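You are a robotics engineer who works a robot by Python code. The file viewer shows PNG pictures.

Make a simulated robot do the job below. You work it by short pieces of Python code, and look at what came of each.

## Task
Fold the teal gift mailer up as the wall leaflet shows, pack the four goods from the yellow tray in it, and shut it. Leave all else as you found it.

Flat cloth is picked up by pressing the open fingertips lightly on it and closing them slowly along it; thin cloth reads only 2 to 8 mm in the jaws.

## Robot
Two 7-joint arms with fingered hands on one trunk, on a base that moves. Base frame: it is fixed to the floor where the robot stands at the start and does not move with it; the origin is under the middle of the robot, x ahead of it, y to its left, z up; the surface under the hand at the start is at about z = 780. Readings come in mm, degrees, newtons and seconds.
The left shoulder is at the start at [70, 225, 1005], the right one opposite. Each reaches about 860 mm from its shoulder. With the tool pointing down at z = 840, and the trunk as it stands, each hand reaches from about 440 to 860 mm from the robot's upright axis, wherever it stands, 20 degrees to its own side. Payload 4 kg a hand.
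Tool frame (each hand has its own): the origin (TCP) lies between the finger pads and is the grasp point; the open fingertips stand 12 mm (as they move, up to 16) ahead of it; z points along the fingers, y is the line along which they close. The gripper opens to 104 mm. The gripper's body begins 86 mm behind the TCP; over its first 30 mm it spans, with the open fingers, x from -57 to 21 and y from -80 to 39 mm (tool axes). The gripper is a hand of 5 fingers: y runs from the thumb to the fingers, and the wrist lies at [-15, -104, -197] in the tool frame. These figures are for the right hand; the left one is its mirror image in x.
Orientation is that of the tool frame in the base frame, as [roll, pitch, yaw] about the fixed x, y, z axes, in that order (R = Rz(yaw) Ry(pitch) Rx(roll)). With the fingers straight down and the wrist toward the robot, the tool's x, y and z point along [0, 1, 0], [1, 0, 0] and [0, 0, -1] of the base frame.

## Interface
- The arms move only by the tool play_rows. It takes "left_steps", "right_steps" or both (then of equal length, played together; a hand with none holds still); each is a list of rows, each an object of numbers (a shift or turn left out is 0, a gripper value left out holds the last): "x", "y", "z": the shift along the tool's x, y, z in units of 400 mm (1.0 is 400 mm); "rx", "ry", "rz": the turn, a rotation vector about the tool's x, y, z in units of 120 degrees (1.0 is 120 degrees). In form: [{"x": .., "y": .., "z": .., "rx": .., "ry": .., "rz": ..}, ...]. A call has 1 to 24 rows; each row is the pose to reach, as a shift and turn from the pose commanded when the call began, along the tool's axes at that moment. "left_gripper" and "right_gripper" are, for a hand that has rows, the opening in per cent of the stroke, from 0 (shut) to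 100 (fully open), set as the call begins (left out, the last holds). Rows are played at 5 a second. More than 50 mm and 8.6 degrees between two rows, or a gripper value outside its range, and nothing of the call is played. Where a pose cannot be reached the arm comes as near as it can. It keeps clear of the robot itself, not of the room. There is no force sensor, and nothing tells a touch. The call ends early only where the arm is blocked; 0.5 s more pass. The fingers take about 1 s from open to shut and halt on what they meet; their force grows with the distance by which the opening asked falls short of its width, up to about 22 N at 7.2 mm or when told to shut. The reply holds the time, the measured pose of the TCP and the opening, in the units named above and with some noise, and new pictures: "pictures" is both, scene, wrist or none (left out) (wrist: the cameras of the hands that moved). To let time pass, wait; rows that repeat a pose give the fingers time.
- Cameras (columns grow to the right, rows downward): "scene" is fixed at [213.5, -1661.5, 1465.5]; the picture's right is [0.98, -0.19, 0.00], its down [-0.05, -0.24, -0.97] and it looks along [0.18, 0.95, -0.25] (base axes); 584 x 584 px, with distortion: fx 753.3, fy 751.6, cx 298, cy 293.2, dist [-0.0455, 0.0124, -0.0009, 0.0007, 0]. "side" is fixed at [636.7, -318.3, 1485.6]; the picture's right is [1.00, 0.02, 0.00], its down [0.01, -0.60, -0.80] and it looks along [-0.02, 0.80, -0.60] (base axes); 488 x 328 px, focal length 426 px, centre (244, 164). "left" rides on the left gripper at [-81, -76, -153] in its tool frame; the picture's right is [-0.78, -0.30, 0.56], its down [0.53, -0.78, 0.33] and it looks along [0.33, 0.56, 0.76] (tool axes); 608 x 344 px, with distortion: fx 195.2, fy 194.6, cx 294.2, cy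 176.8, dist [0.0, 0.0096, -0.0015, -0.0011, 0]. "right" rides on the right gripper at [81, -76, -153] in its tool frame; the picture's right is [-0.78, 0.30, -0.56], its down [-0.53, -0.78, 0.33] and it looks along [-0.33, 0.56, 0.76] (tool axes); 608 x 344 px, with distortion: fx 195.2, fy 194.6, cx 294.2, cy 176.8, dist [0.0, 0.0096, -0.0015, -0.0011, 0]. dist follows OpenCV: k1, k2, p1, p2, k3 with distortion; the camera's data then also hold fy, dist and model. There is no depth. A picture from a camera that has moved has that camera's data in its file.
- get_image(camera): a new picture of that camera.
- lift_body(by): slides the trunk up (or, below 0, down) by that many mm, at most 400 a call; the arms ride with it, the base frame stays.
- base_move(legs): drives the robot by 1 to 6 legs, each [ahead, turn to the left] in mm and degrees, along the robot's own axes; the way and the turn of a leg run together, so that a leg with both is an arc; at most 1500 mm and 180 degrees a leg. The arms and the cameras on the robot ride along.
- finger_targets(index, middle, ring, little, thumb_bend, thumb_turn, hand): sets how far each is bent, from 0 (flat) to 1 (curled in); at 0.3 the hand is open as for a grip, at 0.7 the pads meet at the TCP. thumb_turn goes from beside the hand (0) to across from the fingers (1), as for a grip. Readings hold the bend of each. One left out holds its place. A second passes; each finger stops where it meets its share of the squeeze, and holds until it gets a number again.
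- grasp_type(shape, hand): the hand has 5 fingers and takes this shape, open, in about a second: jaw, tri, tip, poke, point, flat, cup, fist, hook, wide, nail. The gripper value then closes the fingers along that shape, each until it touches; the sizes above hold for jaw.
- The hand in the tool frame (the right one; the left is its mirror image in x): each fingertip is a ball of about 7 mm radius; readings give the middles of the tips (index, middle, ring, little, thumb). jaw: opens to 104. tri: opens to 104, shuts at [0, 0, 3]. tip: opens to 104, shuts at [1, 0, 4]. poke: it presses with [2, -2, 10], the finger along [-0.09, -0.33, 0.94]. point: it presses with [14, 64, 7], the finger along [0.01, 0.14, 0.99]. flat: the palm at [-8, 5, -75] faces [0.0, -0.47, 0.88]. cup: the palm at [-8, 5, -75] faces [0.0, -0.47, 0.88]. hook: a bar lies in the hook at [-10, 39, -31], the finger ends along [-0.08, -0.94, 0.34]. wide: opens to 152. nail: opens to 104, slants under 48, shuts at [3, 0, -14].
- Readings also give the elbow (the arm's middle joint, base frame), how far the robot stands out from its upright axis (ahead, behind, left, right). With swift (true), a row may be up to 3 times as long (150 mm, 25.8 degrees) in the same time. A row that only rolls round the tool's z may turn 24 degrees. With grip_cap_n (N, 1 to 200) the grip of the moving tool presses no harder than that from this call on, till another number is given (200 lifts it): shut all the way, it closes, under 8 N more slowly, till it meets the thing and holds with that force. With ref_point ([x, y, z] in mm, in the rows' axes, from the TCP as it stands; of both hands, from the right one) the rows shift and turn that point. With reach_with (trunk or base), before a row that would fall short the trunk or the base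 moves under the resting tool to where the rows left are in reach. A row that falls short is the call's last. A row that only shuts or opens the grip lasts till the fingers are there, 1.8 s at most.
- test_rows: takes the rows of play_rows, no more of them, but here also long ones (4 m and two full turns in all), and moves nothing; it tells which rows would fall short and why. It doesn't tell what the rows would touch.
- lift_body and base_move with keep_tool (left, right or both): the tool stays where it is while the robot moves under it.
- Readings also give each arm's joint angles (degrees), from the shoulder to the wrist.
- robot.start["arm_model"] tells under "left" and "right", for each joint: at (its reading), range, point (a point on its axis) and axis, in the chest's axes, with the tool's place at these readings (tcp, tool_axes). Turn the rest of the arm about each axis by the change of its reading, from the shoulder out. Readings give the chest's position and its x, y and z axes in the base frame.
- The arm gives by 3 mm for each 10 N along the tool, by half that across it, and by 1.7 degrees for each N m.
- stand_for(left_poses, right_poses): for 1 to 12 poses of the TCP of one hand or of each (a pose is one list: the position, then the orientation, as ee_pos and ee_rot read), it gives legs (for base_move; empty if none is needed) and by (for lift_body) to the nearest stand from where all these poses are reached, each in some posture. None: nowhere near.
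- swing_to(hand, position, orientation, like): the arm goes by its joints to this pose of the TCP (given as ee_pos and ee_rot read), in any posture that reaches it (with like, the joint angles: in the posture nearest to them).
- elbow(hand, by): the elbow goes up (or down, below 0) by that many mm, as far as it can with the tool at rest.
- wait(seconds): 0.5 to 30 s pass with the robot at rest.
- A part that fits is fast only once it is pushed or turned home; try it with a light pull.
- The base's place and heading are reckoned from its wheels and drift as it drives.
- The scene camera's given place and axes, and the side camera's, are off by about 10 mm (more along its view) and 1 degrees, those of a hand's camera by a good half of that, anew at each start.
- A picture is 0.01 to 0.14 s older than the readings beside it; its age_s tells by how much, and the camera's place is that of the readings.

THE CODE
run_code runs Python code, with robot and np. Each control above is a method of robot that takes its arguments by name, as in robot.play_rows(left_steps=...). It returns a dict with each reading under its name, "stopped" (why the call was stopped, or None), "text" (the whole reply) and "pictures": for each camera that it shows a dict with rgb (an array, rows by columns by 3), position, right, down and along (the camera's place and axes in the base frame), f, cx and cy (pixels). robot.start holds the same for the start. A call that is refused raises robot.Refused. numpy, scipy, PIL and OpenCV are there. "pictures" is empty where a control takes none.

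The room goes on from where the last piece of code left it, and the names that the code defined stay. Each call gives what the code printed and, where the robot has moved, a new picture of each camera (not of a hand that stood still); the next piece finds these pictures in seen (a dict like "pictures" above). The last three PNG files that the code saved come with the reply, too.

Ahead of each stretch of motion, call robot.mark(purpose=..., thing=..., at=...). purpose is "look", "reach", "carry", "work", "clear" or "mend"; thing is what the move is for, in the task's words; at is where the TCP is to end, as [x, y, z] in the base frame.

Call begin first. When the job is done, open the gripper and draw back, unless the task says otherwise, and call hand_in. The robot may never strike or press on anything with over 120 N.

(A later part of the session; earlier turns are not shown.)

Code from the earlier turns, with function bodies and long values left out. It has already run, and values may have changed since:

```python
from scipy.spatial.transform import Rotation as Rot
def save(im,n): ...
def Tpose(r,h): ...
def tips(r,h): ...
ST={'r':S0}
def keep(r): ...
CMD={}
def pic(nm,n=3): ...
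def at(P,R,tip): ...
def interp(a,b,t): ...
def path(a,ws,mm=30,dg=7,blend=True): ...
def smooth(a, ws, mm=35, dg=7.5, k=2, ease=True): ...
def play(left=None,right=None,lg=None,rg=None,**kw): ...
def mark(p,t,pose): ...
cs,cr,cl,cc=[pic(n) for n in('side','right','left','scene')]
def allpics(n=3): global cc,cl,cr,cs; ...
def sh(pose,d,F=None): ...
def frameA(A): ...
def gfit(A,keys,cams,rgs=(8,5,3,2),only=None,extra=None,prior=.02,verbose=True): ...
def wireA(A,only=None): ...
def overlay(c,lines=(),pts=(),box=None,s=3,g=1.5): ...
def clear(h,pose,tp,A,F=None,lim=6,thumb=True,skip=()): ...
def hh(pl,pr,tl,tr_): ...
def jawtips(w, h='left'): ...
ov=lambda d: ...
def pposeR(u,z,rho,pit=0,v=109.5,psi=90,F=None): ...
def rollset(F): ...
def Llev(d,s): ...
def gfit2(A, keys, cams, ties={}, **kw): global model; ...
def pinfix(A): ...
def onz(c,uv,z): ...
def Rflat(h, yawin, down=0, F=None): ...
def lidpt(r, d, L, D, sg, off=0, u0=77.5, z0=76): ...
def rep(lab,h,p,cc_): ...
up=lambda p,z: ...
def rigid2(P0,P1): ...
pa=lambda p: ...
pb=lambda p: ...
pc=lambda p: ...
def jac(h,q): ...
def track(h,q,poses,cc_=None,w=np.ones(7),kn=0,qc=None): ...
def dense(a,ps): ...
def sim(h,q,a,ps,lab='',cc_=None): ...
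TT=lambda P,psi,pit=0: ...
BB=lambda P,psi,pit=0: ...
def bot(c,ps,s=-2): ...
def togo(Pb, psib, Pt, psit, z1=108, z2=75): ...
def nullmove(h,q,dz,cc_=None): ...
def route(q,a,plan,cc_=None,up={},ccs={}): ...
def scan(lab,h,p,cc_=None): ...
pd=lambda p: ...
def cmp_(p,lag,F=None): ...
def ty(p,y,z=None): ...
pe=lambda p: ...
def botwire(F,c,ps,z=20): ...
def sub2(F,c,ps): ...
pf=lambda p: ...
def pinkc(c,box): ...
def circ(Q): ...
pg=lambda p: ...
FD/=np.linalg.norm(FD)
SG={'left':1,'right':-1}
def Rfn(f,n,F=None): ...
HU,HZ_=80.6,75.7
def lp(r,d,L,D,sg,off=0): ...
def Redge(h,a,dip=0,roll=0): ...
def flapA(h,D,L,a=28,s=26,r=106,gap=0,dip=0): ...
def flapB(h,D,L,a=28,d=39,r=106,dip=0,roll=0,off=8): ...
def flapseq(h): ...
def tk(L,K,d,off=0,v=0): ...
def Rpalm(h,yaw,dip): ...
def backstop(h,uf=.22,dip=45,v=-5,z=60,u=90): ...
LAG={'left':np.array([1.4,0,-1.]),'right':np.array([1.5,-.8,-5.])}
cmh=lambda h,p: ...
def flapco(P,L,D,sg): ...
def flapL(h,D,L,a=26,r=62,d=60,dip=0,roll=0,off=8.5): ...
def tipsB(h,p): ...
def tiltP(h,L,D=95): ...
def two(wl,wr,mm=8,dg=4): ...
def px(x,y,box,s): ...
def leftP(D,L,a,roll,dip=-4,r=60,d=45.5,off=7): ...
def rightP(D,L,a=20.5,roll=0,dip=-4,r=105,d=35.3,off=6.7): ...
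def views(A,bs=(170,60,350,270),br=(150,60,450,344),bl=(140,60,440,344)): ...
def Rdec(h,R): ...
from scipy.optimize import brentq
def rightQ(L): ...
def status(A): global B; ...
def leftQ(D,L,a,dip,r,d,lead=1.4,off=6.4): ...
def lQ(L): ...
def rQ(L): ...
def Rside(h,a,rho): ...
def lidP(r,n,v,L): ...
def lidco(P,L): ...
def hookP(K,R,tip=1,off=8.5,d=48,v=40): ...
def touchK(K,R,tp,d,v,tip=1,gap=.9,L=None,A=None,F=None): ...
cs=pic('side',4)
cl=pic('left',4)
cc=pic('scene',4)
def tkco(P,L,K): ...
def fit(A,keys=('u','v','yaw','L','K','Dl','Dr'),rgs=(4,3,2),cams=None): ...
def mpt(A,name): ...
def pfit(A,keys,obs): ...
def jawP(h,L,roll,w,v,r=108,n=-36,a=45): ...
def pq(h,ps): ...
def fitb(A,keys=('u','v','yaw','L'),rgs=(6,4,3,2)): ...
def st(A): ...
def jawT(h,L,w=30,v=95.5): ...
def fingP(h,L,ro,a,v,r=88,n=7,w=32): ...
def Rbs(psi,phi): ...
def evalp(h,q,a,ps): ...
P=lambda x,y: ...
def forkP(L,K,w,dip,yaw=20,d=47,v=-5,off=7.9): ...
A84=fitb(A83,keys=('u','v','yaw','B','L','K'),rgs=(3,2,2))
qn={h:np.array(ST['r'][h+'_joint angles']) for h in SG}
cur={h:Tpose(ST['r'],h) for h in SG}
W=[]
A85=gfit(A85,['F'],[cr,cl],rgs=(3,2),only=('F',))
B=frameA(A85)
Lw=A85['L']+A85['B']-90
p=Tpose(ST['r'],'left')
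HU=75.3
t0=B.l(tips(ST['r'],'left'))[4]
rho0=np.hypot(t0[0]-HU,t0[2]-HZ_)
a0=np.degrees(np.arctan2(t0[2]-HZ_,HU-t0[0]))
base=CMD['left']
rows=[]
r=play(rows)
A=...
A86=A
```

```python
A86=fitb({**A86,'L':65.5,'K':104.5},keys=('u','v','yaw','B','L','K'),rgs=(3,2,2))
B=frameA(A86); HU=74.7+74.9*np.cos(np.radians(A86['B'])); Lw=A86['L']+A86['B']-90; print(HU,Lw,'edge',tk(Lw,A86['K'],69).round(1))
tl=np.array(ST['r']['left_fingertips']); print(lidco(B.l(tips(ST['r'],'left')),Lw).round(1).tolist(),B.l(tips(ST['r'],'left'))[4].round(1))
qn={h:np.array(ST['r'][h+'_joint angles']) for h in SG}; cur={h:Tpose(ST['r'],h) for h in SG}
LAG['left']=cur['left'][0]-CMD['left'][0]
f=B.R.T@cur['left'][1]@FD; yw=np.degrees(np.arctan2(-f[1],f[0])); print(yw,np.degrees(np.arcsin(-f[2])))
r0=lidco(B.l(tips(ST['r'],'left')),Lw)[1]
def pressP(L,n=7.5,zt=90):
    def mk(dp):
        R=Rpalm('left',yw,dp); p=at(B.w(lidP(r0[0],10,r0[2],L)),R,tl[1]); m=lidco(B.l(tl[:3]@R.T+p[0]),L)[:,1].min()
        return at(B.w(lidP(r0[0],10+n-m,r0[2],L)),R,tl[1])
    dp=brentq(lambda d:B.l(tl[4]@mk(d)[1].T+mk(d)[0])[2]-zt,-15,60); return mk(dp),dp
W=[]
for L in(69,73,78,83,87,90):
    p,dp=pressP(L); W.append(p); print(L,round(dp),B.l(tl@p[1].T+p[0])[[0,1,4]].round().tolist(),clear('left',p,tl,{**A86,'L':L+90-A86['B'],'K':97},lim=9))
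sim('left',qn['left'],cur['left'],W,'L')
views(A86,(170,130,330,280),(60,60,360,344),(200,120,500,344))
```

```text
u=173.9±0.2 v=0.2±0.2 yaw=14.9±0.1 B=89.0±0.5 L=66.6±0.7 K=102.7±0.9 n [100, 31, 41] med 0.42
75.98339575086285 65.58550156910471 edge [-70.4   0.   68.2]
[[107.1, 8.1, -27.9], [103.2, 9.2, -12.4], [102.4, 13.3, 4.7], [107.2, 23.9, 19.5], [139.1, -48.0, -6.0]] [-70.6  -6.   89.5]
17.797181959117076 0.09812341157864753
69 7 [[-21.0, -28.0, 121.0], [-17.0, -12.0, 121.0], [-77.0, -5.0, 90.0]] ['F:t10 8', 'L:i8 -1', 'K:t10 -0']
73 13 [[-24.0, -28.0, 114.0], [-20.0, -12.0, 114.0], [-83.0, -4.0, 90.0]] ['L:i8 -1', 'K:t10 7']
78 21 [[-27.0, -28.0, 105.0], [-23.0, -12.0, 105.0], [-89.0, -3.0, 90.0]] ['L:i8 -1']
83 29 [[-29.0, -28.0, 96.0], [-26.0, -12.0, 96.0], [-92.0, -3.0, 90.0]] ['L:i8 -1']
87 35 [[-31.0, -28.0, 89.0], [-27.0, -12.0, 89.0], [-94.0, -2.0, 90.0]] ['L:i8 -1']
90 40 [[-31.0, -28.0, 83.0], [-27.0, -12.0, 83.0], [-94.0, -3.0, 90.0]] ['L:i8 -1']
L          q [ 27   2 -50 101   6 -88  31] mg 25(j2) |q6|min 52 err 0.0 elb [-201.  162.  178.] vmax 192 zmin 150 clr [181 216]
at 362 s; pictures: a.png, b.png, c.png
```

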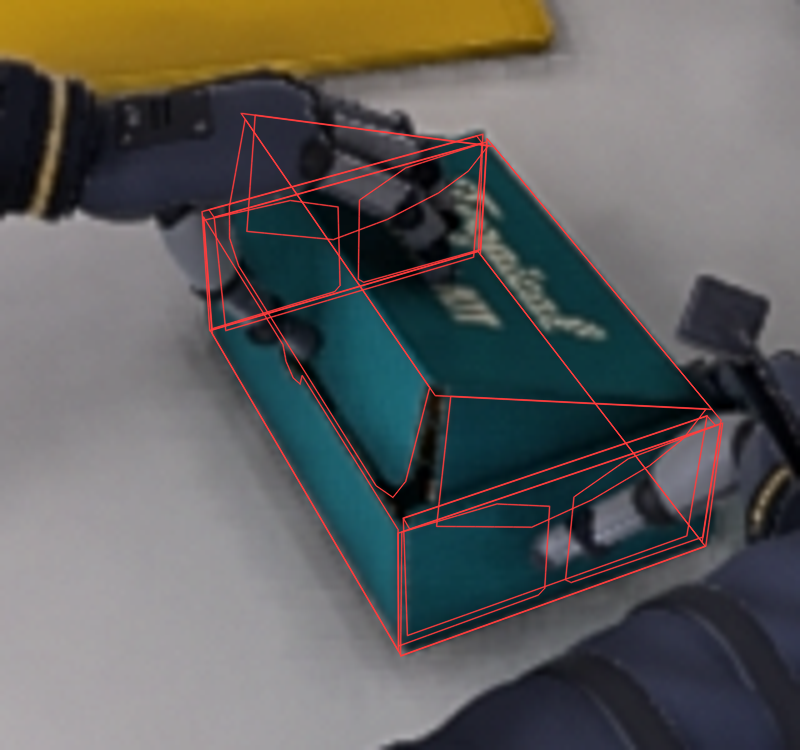

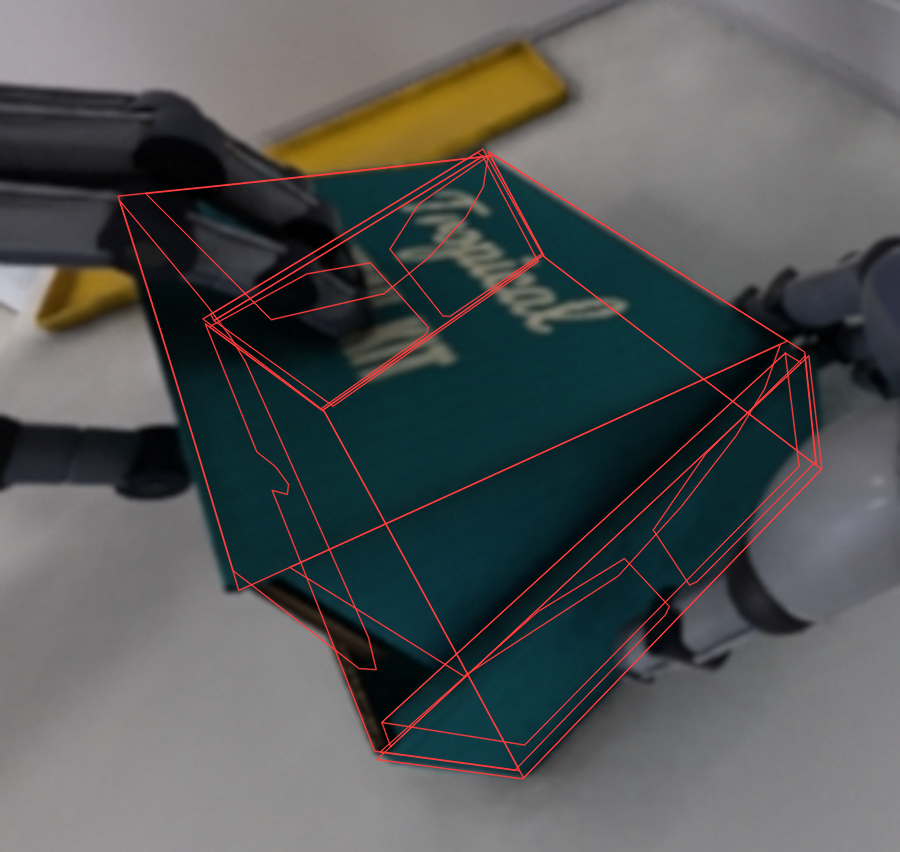

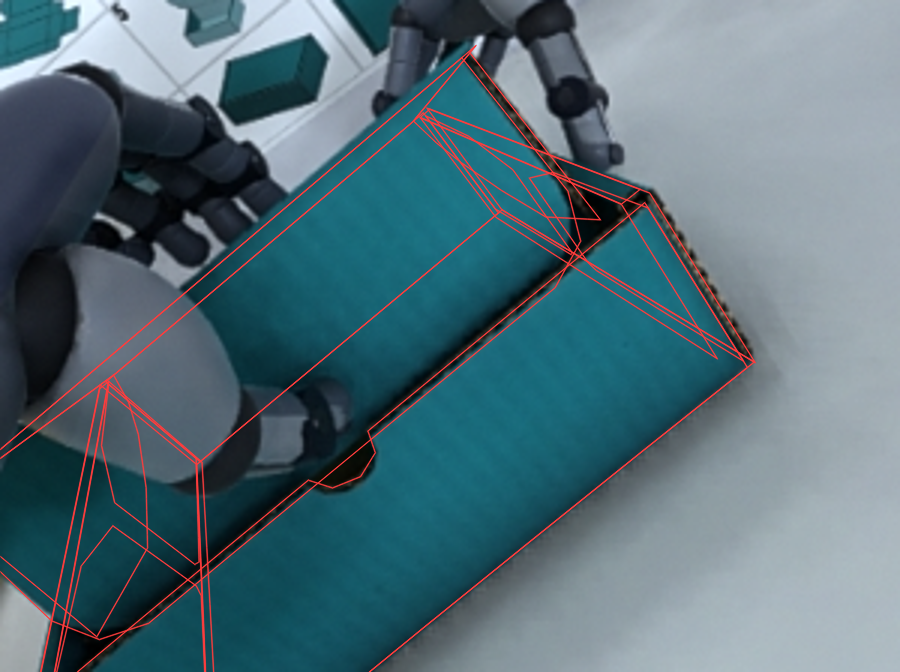

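```python
W0=sh(pressP(68)[0],B.R@np.array([1.5,0,0]))
rows=path(CMD['left'],[cmh('left',p) for p in [W0]+W[1:]],14,5.5); print(len(rows))
mark('work','lid of the mailer',W[-1])
r=play(rows)
allpics()
print(B.l(tips(r,'left')).round(1).tolist(),r['left_bend'],r['left_grip_width'],'lag',(B.R.T@(Tpose(r,'left')[0]-CMD['left'][0])).round(1))
A87={**A86,'L':90+90-A86['B'],'K':92}
save(overlay(cs,[],[],(170,130,330,280),6,1.6),'a.png'); save(overlay(cr,[],[],(60,60,360,344),3.2,2),'b.png'); save(overlay(cl,[],[],(150,60,500,344),3.2,1.4),'c.png')
```

```text
10
[[-35.7, -27.6, 84.1], [-27.7, -12.4, 83.4], [-22.6, 4.0, 87.8], [-14.5, 16.2, 99.6], [-94.5, -2.7, 90.2]] [0.51, 0.5, 0.51, 0.5, 0.5, 1.0] 51.9 lag [-0.9  0.6  1.6]
at 366 s; pictures: scene, left, side, a.png, b.png, c.png
```

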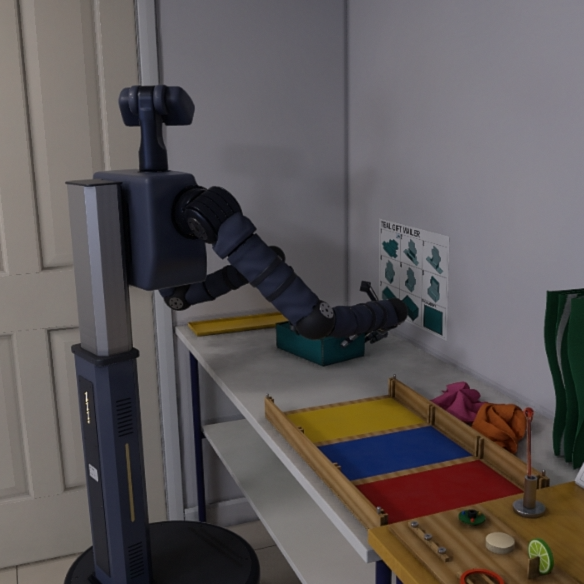

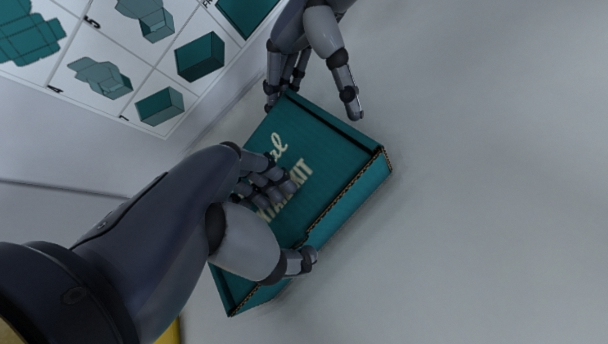

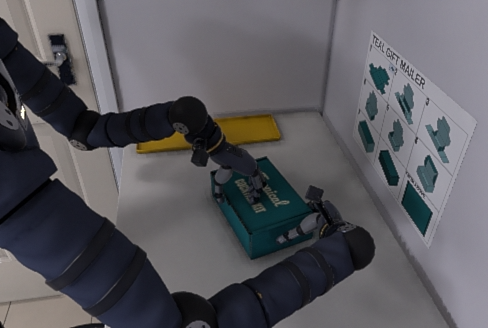

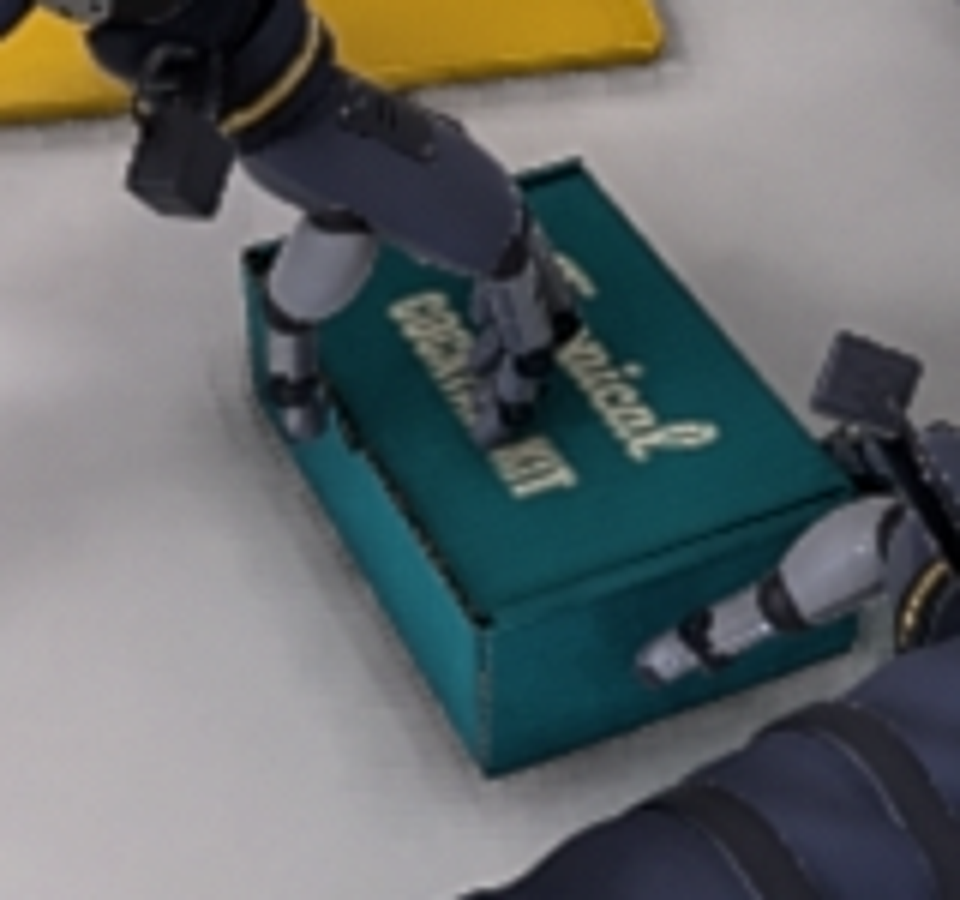

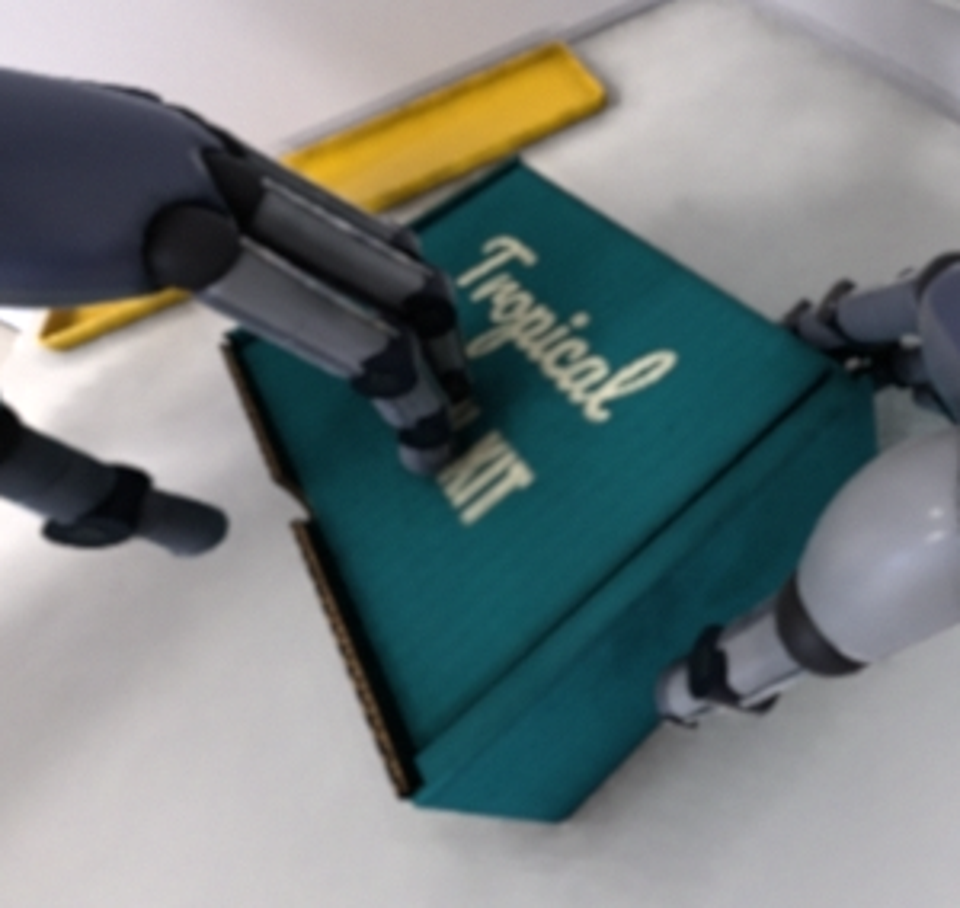

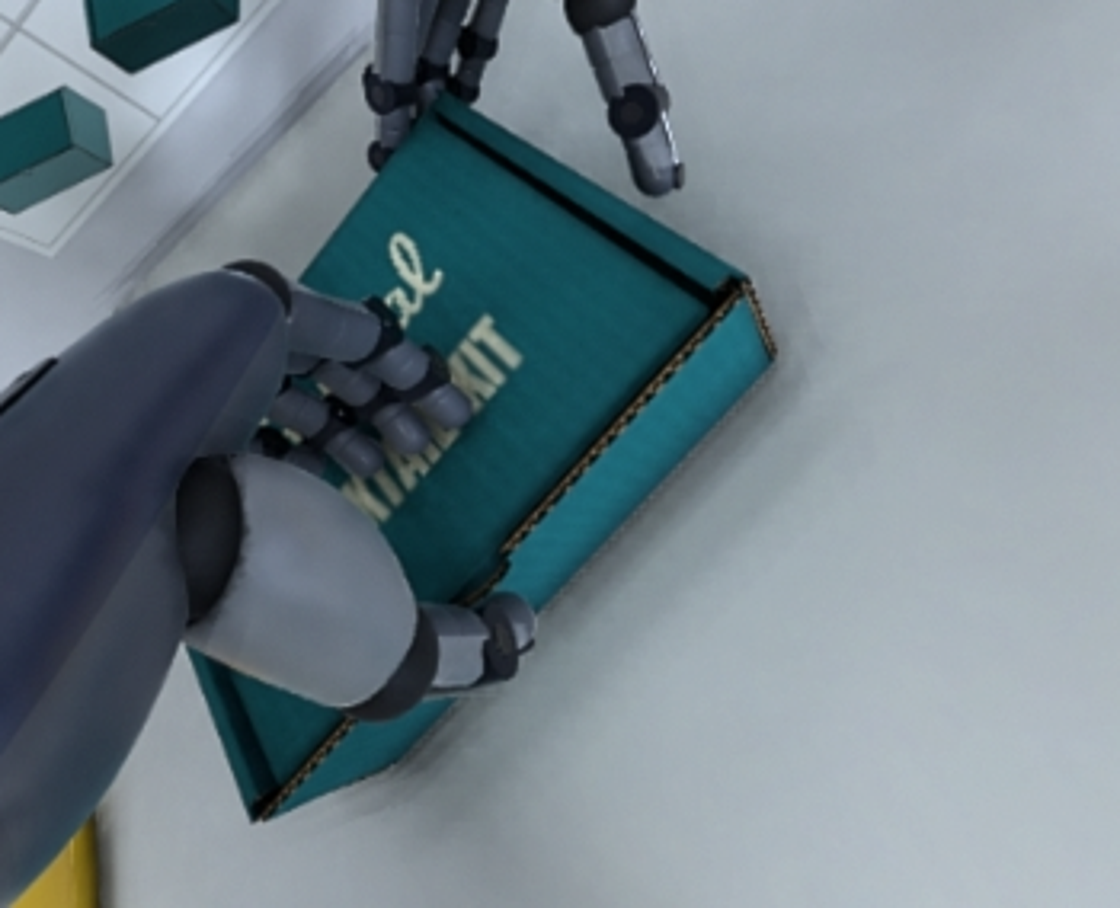

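```python
qn={h:np.array(ST['r'][h+'_joint angles']) for h in SG}
up=lambda p,z,u=0:sh(p,B.R@np.array([u,0,z],float))
c0=CMD['left']
mark('work','lid of the mailer',up(c0,-2.5))
r=play([up(c0,-2.5)])
print(B.l(tips(r,'left'))[:2].round(1).tolist(),'lag',(B.R.T@(Tpose(r,'left')[0]-CMD['left'][0])).round(1))
tp=jawtips(104,'right'); cr0=CMD['right']
rr=[up(cr0,1,4),sh(cr0,B.R@np.array([12,-5,8.])),sh(cr0,B.R@np.array([19,-17,24.])),sh(cr0,B.R@np.array([22,-33,44.]))]
rl=[up(c0,2),up(c0,9,-1),up(c0,22,-5),up(c0,38,-12)]
print([clear('right',sh(p,LAG['right']),tp,A87,lim=8) for p in rr])
mark('clear','lid of the mailer',rl[-1])
r=play(rl,rr)
allpics()
save(overlay(cs,[],[],(170,130,330,280),6,1.6),'a.png'); save(overlay(cr,[],[],(60,100,360,344),3.2,2),'b.png'); save(overlay(cl,[],[],(150,60,500,344),3.2,1.4),'c.png')
```

```text
[[-32.6, -29.4, 83.5], [-25.5, -14.6, 84.5]] lag [ 1.2 -1.   3.8]
[['B:i8 4'], [], [], []]
at 370 s; pictures: scene, right, left, side, a.png, b.png, c.png
```

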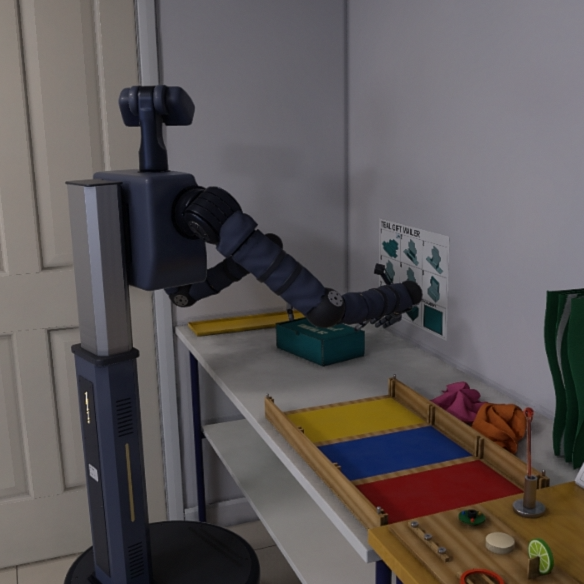

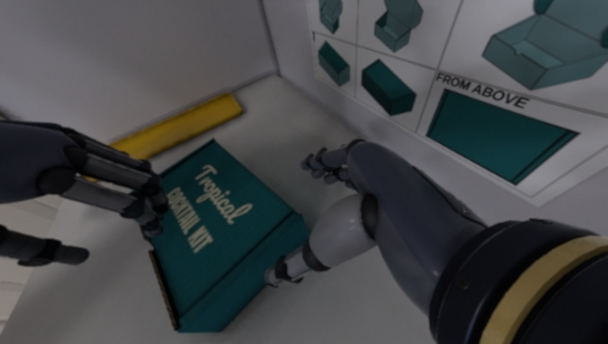

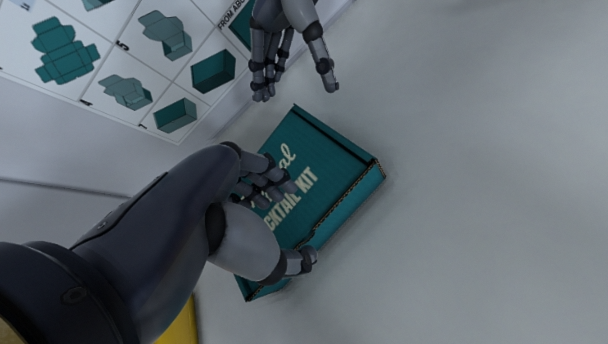

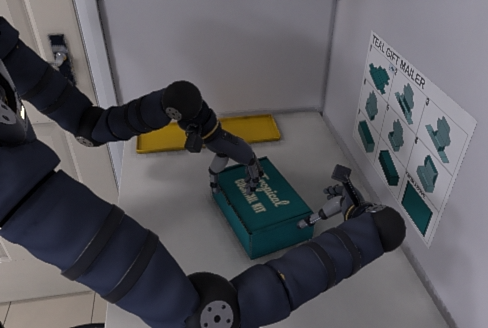

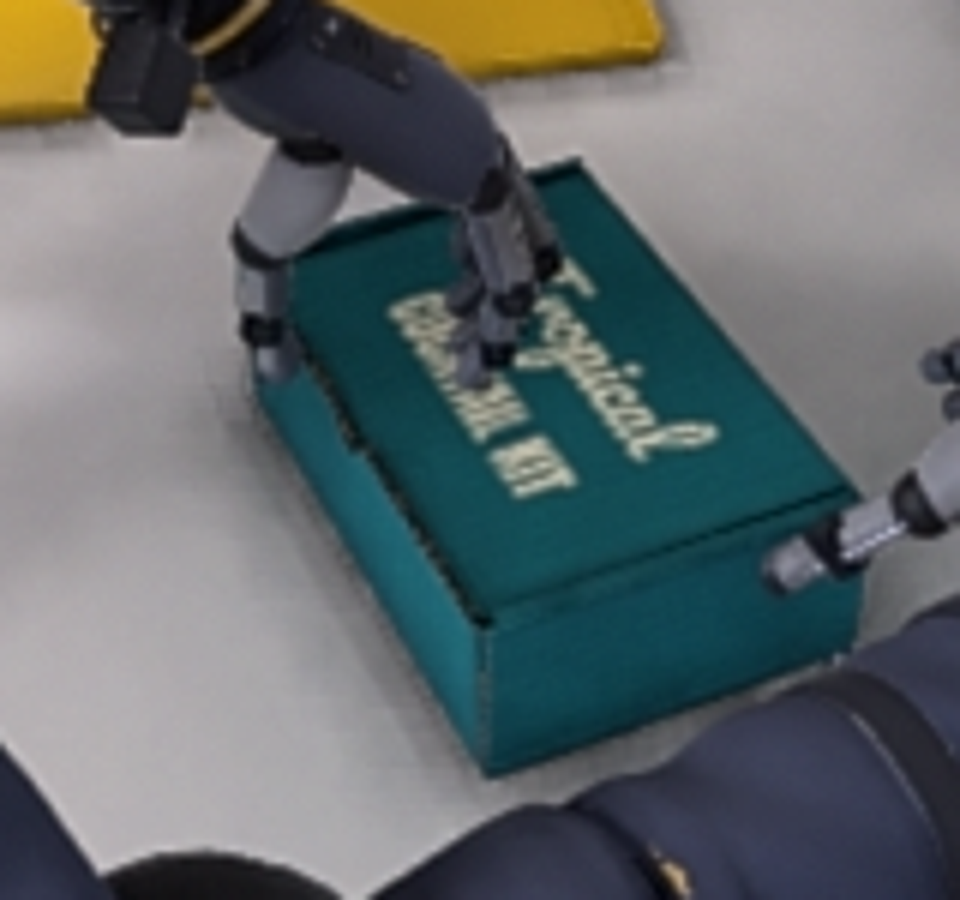

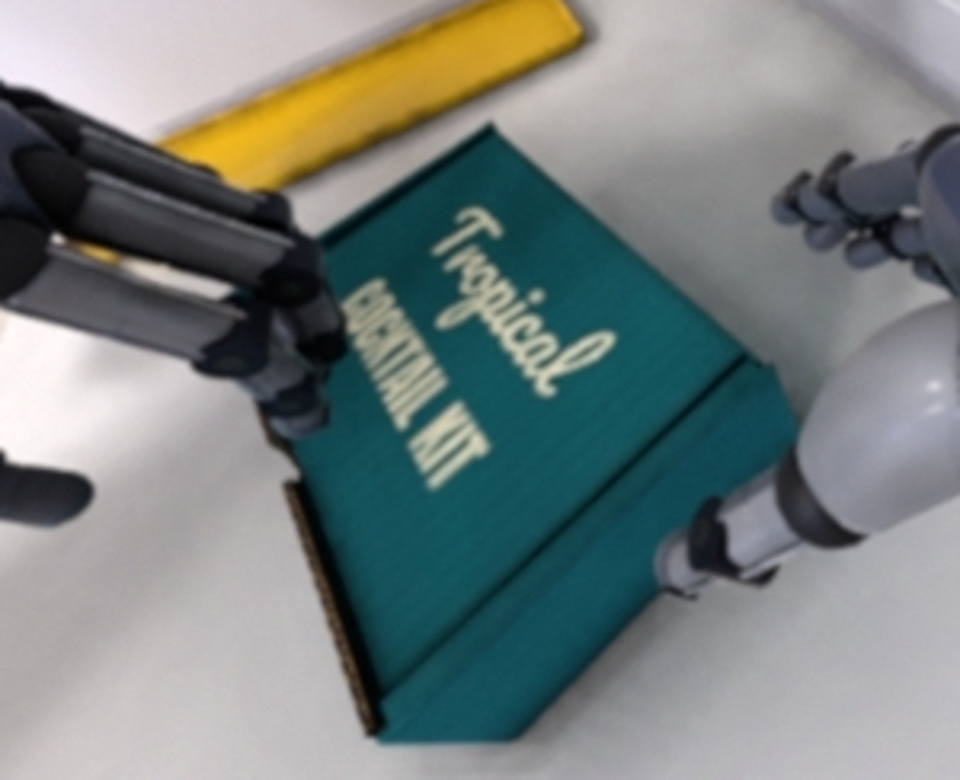

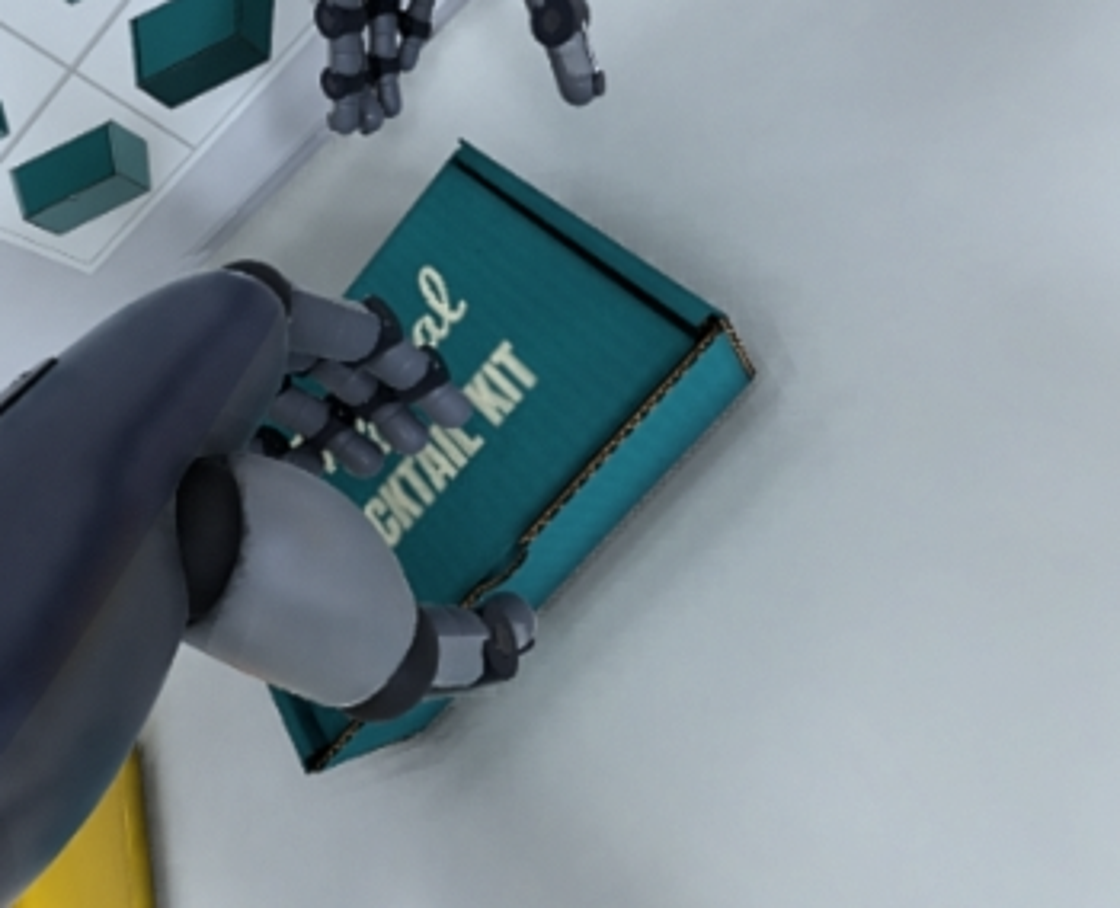

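```python
qn={h:np.array(ST['r'][h+'_joint angles']) for h in SG}; cur={h:Tpose(ST['r'],h) for h in SG}
endL=(B.w([-140,85,190]),Rpalm('left',30,18)); midL=interp(CMD['left'],endL,.4); midL=sh(midL,[0,0,14])
endR=(B.w([-10,-215,195]),Rbs(14,45)); midR=sh(interp(CMD['right'],endR,.4),[0,0,18])
pl_=smooth(CMD['left'],[midL,endL],mm=30,dg=7); pr_=smooth(CMD['right'],[midR,endR],mm=30,dg=7)
sim('left',qn['left'],CMD['left'],pl_,f'L{len(pl_)}'); sim('right',qn['right'],CMD['right'],pr_,f'R{len(pr_)}')
print([clear('left',p,jawtips(104,'left'),A87,lim=25) for p in pl_]); print([clear('right',p,tp,A87,lim=25) for p in pr_]); print(hh(endL,endR,jawtips(104,'left'),tp))
```

```text
L6         q [ 15  30 -43 141  13 -77  27] mg 3(j4) |q6|min 77 err 0.0 elb [-318.  290.  186.] vmax 290 zmin 175 clr [ 77 118]
R7         q [ 13  56 -11 100  96 -56  12] mg 44(j4) |q6|min 56 err 0.0 elb [ -65. -549.  287.] vmax -412 zmin 245
[[], [], [], [], [], []]
[[], [], [], [], [], [], []]
266.58705284544476
at 370 s; pictures: none, as the robot has not moved
```

```python
endL=(B.w([-85,125,195]),Rpalm('left',36,10)); midL=sh(interp(CMD['left'],endL,.4),[0,0,14])
endR=(B.w([15,-205,190]),Rbs(18,42)); midR=sh(interp(CMD['right'],endR,.4),[0,0,16])
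pl_=smooth(CMD['left'],[midL,endL],mm=30,dg=7); pr_=smooth(CMD['right'],[midR,endR],mm=28,dg=7)
mg,q6,clr,qe,_=evalp('left',qn['left'],CMD['left'],pl_); mg2,q62,_,qe2,_=evalp('right',qn['right'],CMD['right'],pr_); print(mg,q6,clr,mg2,q62)
assert mg>8 and clr>30 and mg2>10 and not any(clear('left',p,jawtips(104,'left'),A87,lim=15) for p in pl_)
mark('clear','the shut mailer',endL)
r=play(pl_,pr_,lg=100,rg=100)
allpics()
A88=gfit({**A87,'yaw':15},['u','v','yaw'],[cs,cr,cl],rgs=(3,2,2),only=('floor','Sl','Sr','F'),extra={'floor':[0,1,2,3],'Sl':[0,1,2],'Sr':[0,1,2]})
save(overlay(cs,[],[],(120,100,330,280),5,1.6),'a.png'); save(overlay(cc,[],[],(180,270,400,400),5,2),'b.png'); save(overlay(cs,wireA(A88,('L','F','B','Sl','Sr','Tl','Tr')),[],(190,140,330,280),7,1.6),'c.png')
```

```text
11.133401539187417 54.23350373709411 29 47.162784841632416 62.446041016801715
Traceback (most recent call last):
  File "code313", line 5, in <module>
    assert mg>8 and clr>30 and mg2>10 and not any(clear('left',p,jawtips(104,'left'),A87,lim=15) for p in pl_)
           ^^^^^^^^^^^^^^^^^^^^^^^^^^^^^^^^^^^^^^^^^^^^^^^^^^^^^^^^^^^^^^^^^^^^^^^^^^^^^^^^^^^^^^^^^^^^^^^^^^^
AssertionError
at 370 s; pictures: none, as the robot has not moved
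```

```python
endL=(B.w([-88,90,190]),Rpalm('left',30,10)); midL=sh(interp(CMD['left'],endL,.4),[0,0,14])
pl_=smooth(CMD['left'],[midL,endL],mm=30,dg=7)
mg,q6,clr,qe,_=evalp('left',qn['left'],CMD['left'],pl_); print(mg,q6,clr)
assert mg>8 and clr>40 and not any(clear('left',p,jawtips(104,'left'),A87,lim=15) for p in pl_)
mark('clear','the shut mailer',endL)
r=play(pl_,pr_,lg=100,rg=100)
allpics()
A88=gfit({**A87,'yaw':15},['u','v','yaw'],[cs,cr,cl],rgs=(3,2,2),only=('floor','Sl','Sr','F'),extra={'floor':[0,1,2,3],'Sl':[0,1,2],'Sr':[0,1,2]})
print(r['left_grip_width'],r['right_grip_width'])
save(overlay(cs,[],[],(120,100,330,280),5,1.6),'a.png'); save(overlay(cc,[],[],(180,270,400,400),5,2),'b.png'); save(overlay(cs,wireA(A88,('L','F','B','Sl','Sr','Tl','Tr')),[],(190,140,330,280),7,1.6),'c.png')
```

```text
10.121966585292654 61.51372449618383 66
u=175.9±0.1 v=0.7±0.2 yaw=15.2±0.1 n [79, 45, 85] med 0.23
99.8 96.4
at 374 s; pictures: scene, right, left, side, a.png, b.png, c.png
```

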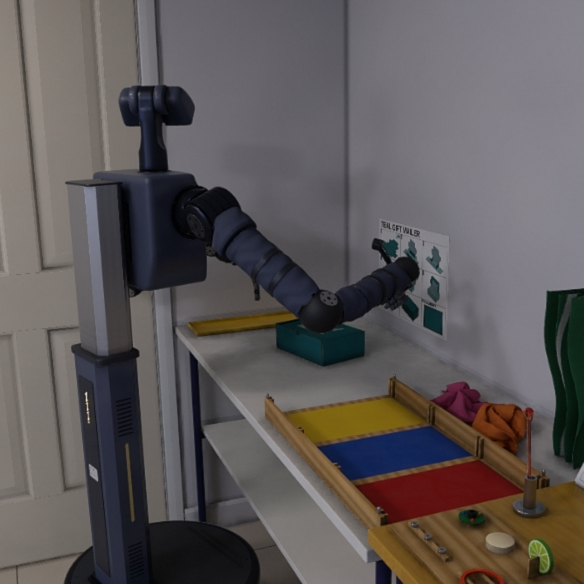

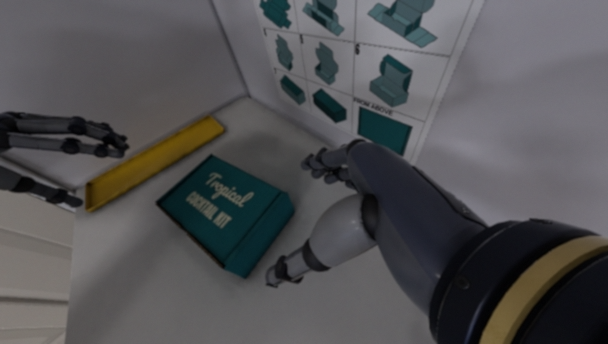

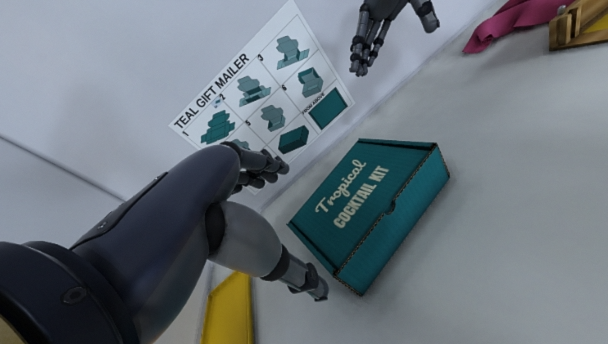

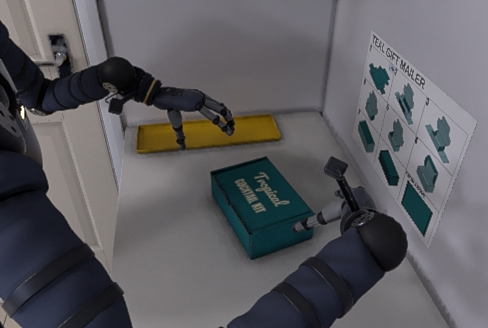

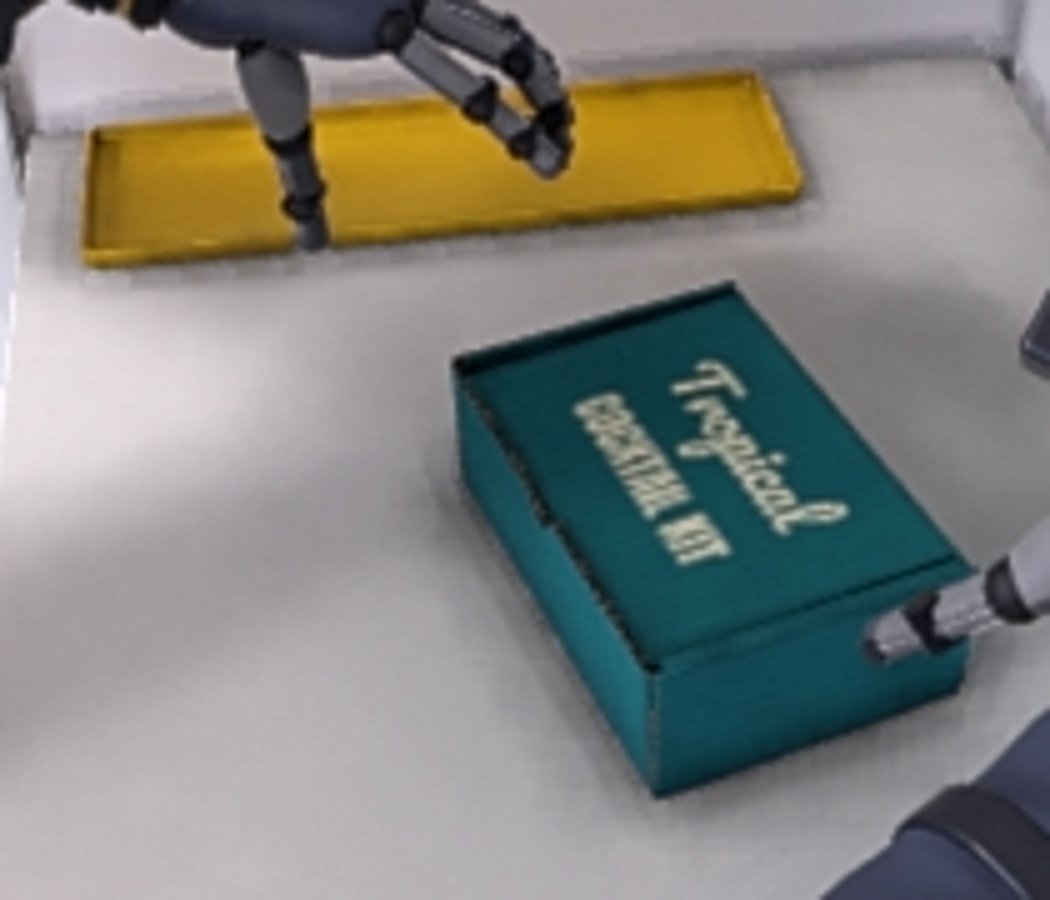

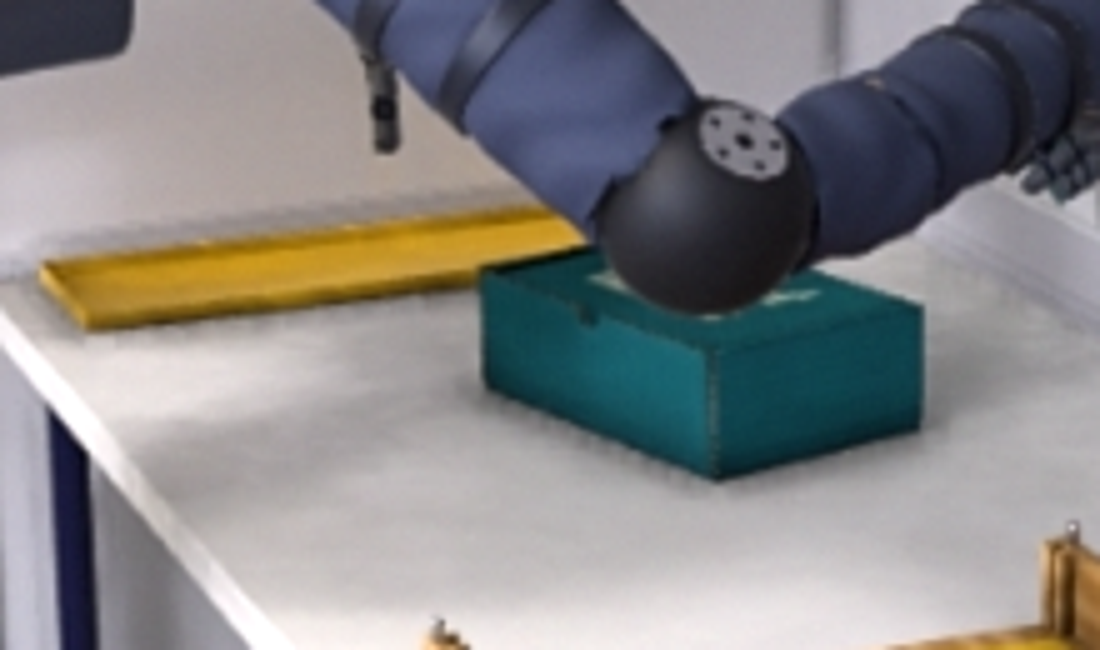

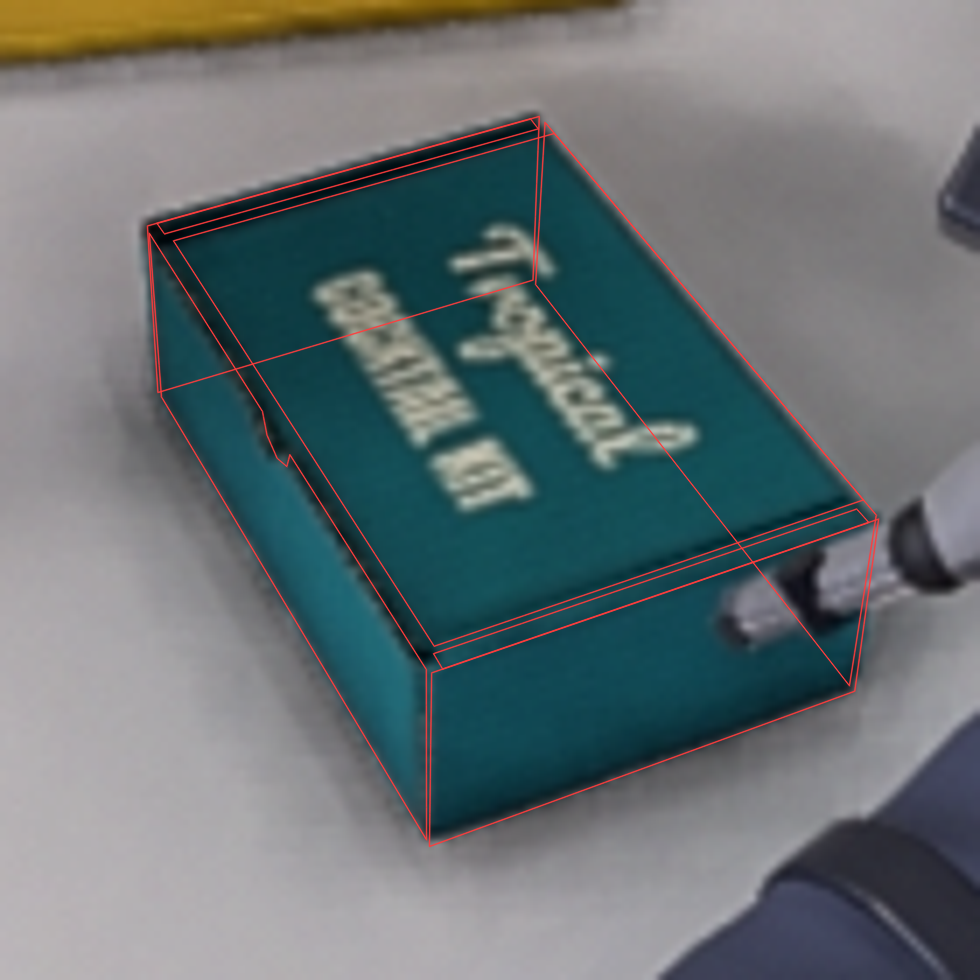

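```python
before=pic('side',6)
r=keep(robot.wait(seconds=5))
after=pic('side',6)
def g_(c): 
    a=np.asarray(c['rgb'],float)[150:265,205:300]; return a/a.mean()
d=np.abs(g_(before)-g_(after)).mean(2); print('mean diff',d.mean().round(3),'max',d.max().round(2))
from PIL import Image
s0=robot.start['pictures']['scene']['rgb']; s1=pic('scene',4)['rgb']
Image.fromarray(np.hstack([np.asarray(s0),np.asarray(s1)]).clip(0,255).astype(np.uint8)).resize((1752,876)).save('a.png')
t0=robot.start['pictures']['side']['rgb']
Image.fromarray(np.hstack([np.asarray(t0),np.asarray(after['rgb'])]).clip(0,255).astype(np.uint8)).resize((1708,574)).save('b.png')
save(overlay(pic('left',6),[],[],(270,120,470,310),5,1.5),'c.png')
```

```text
mean diff 0.006 max 0.06
at 385 s; pictures: scene, side, a.png, b.png, c.png
```

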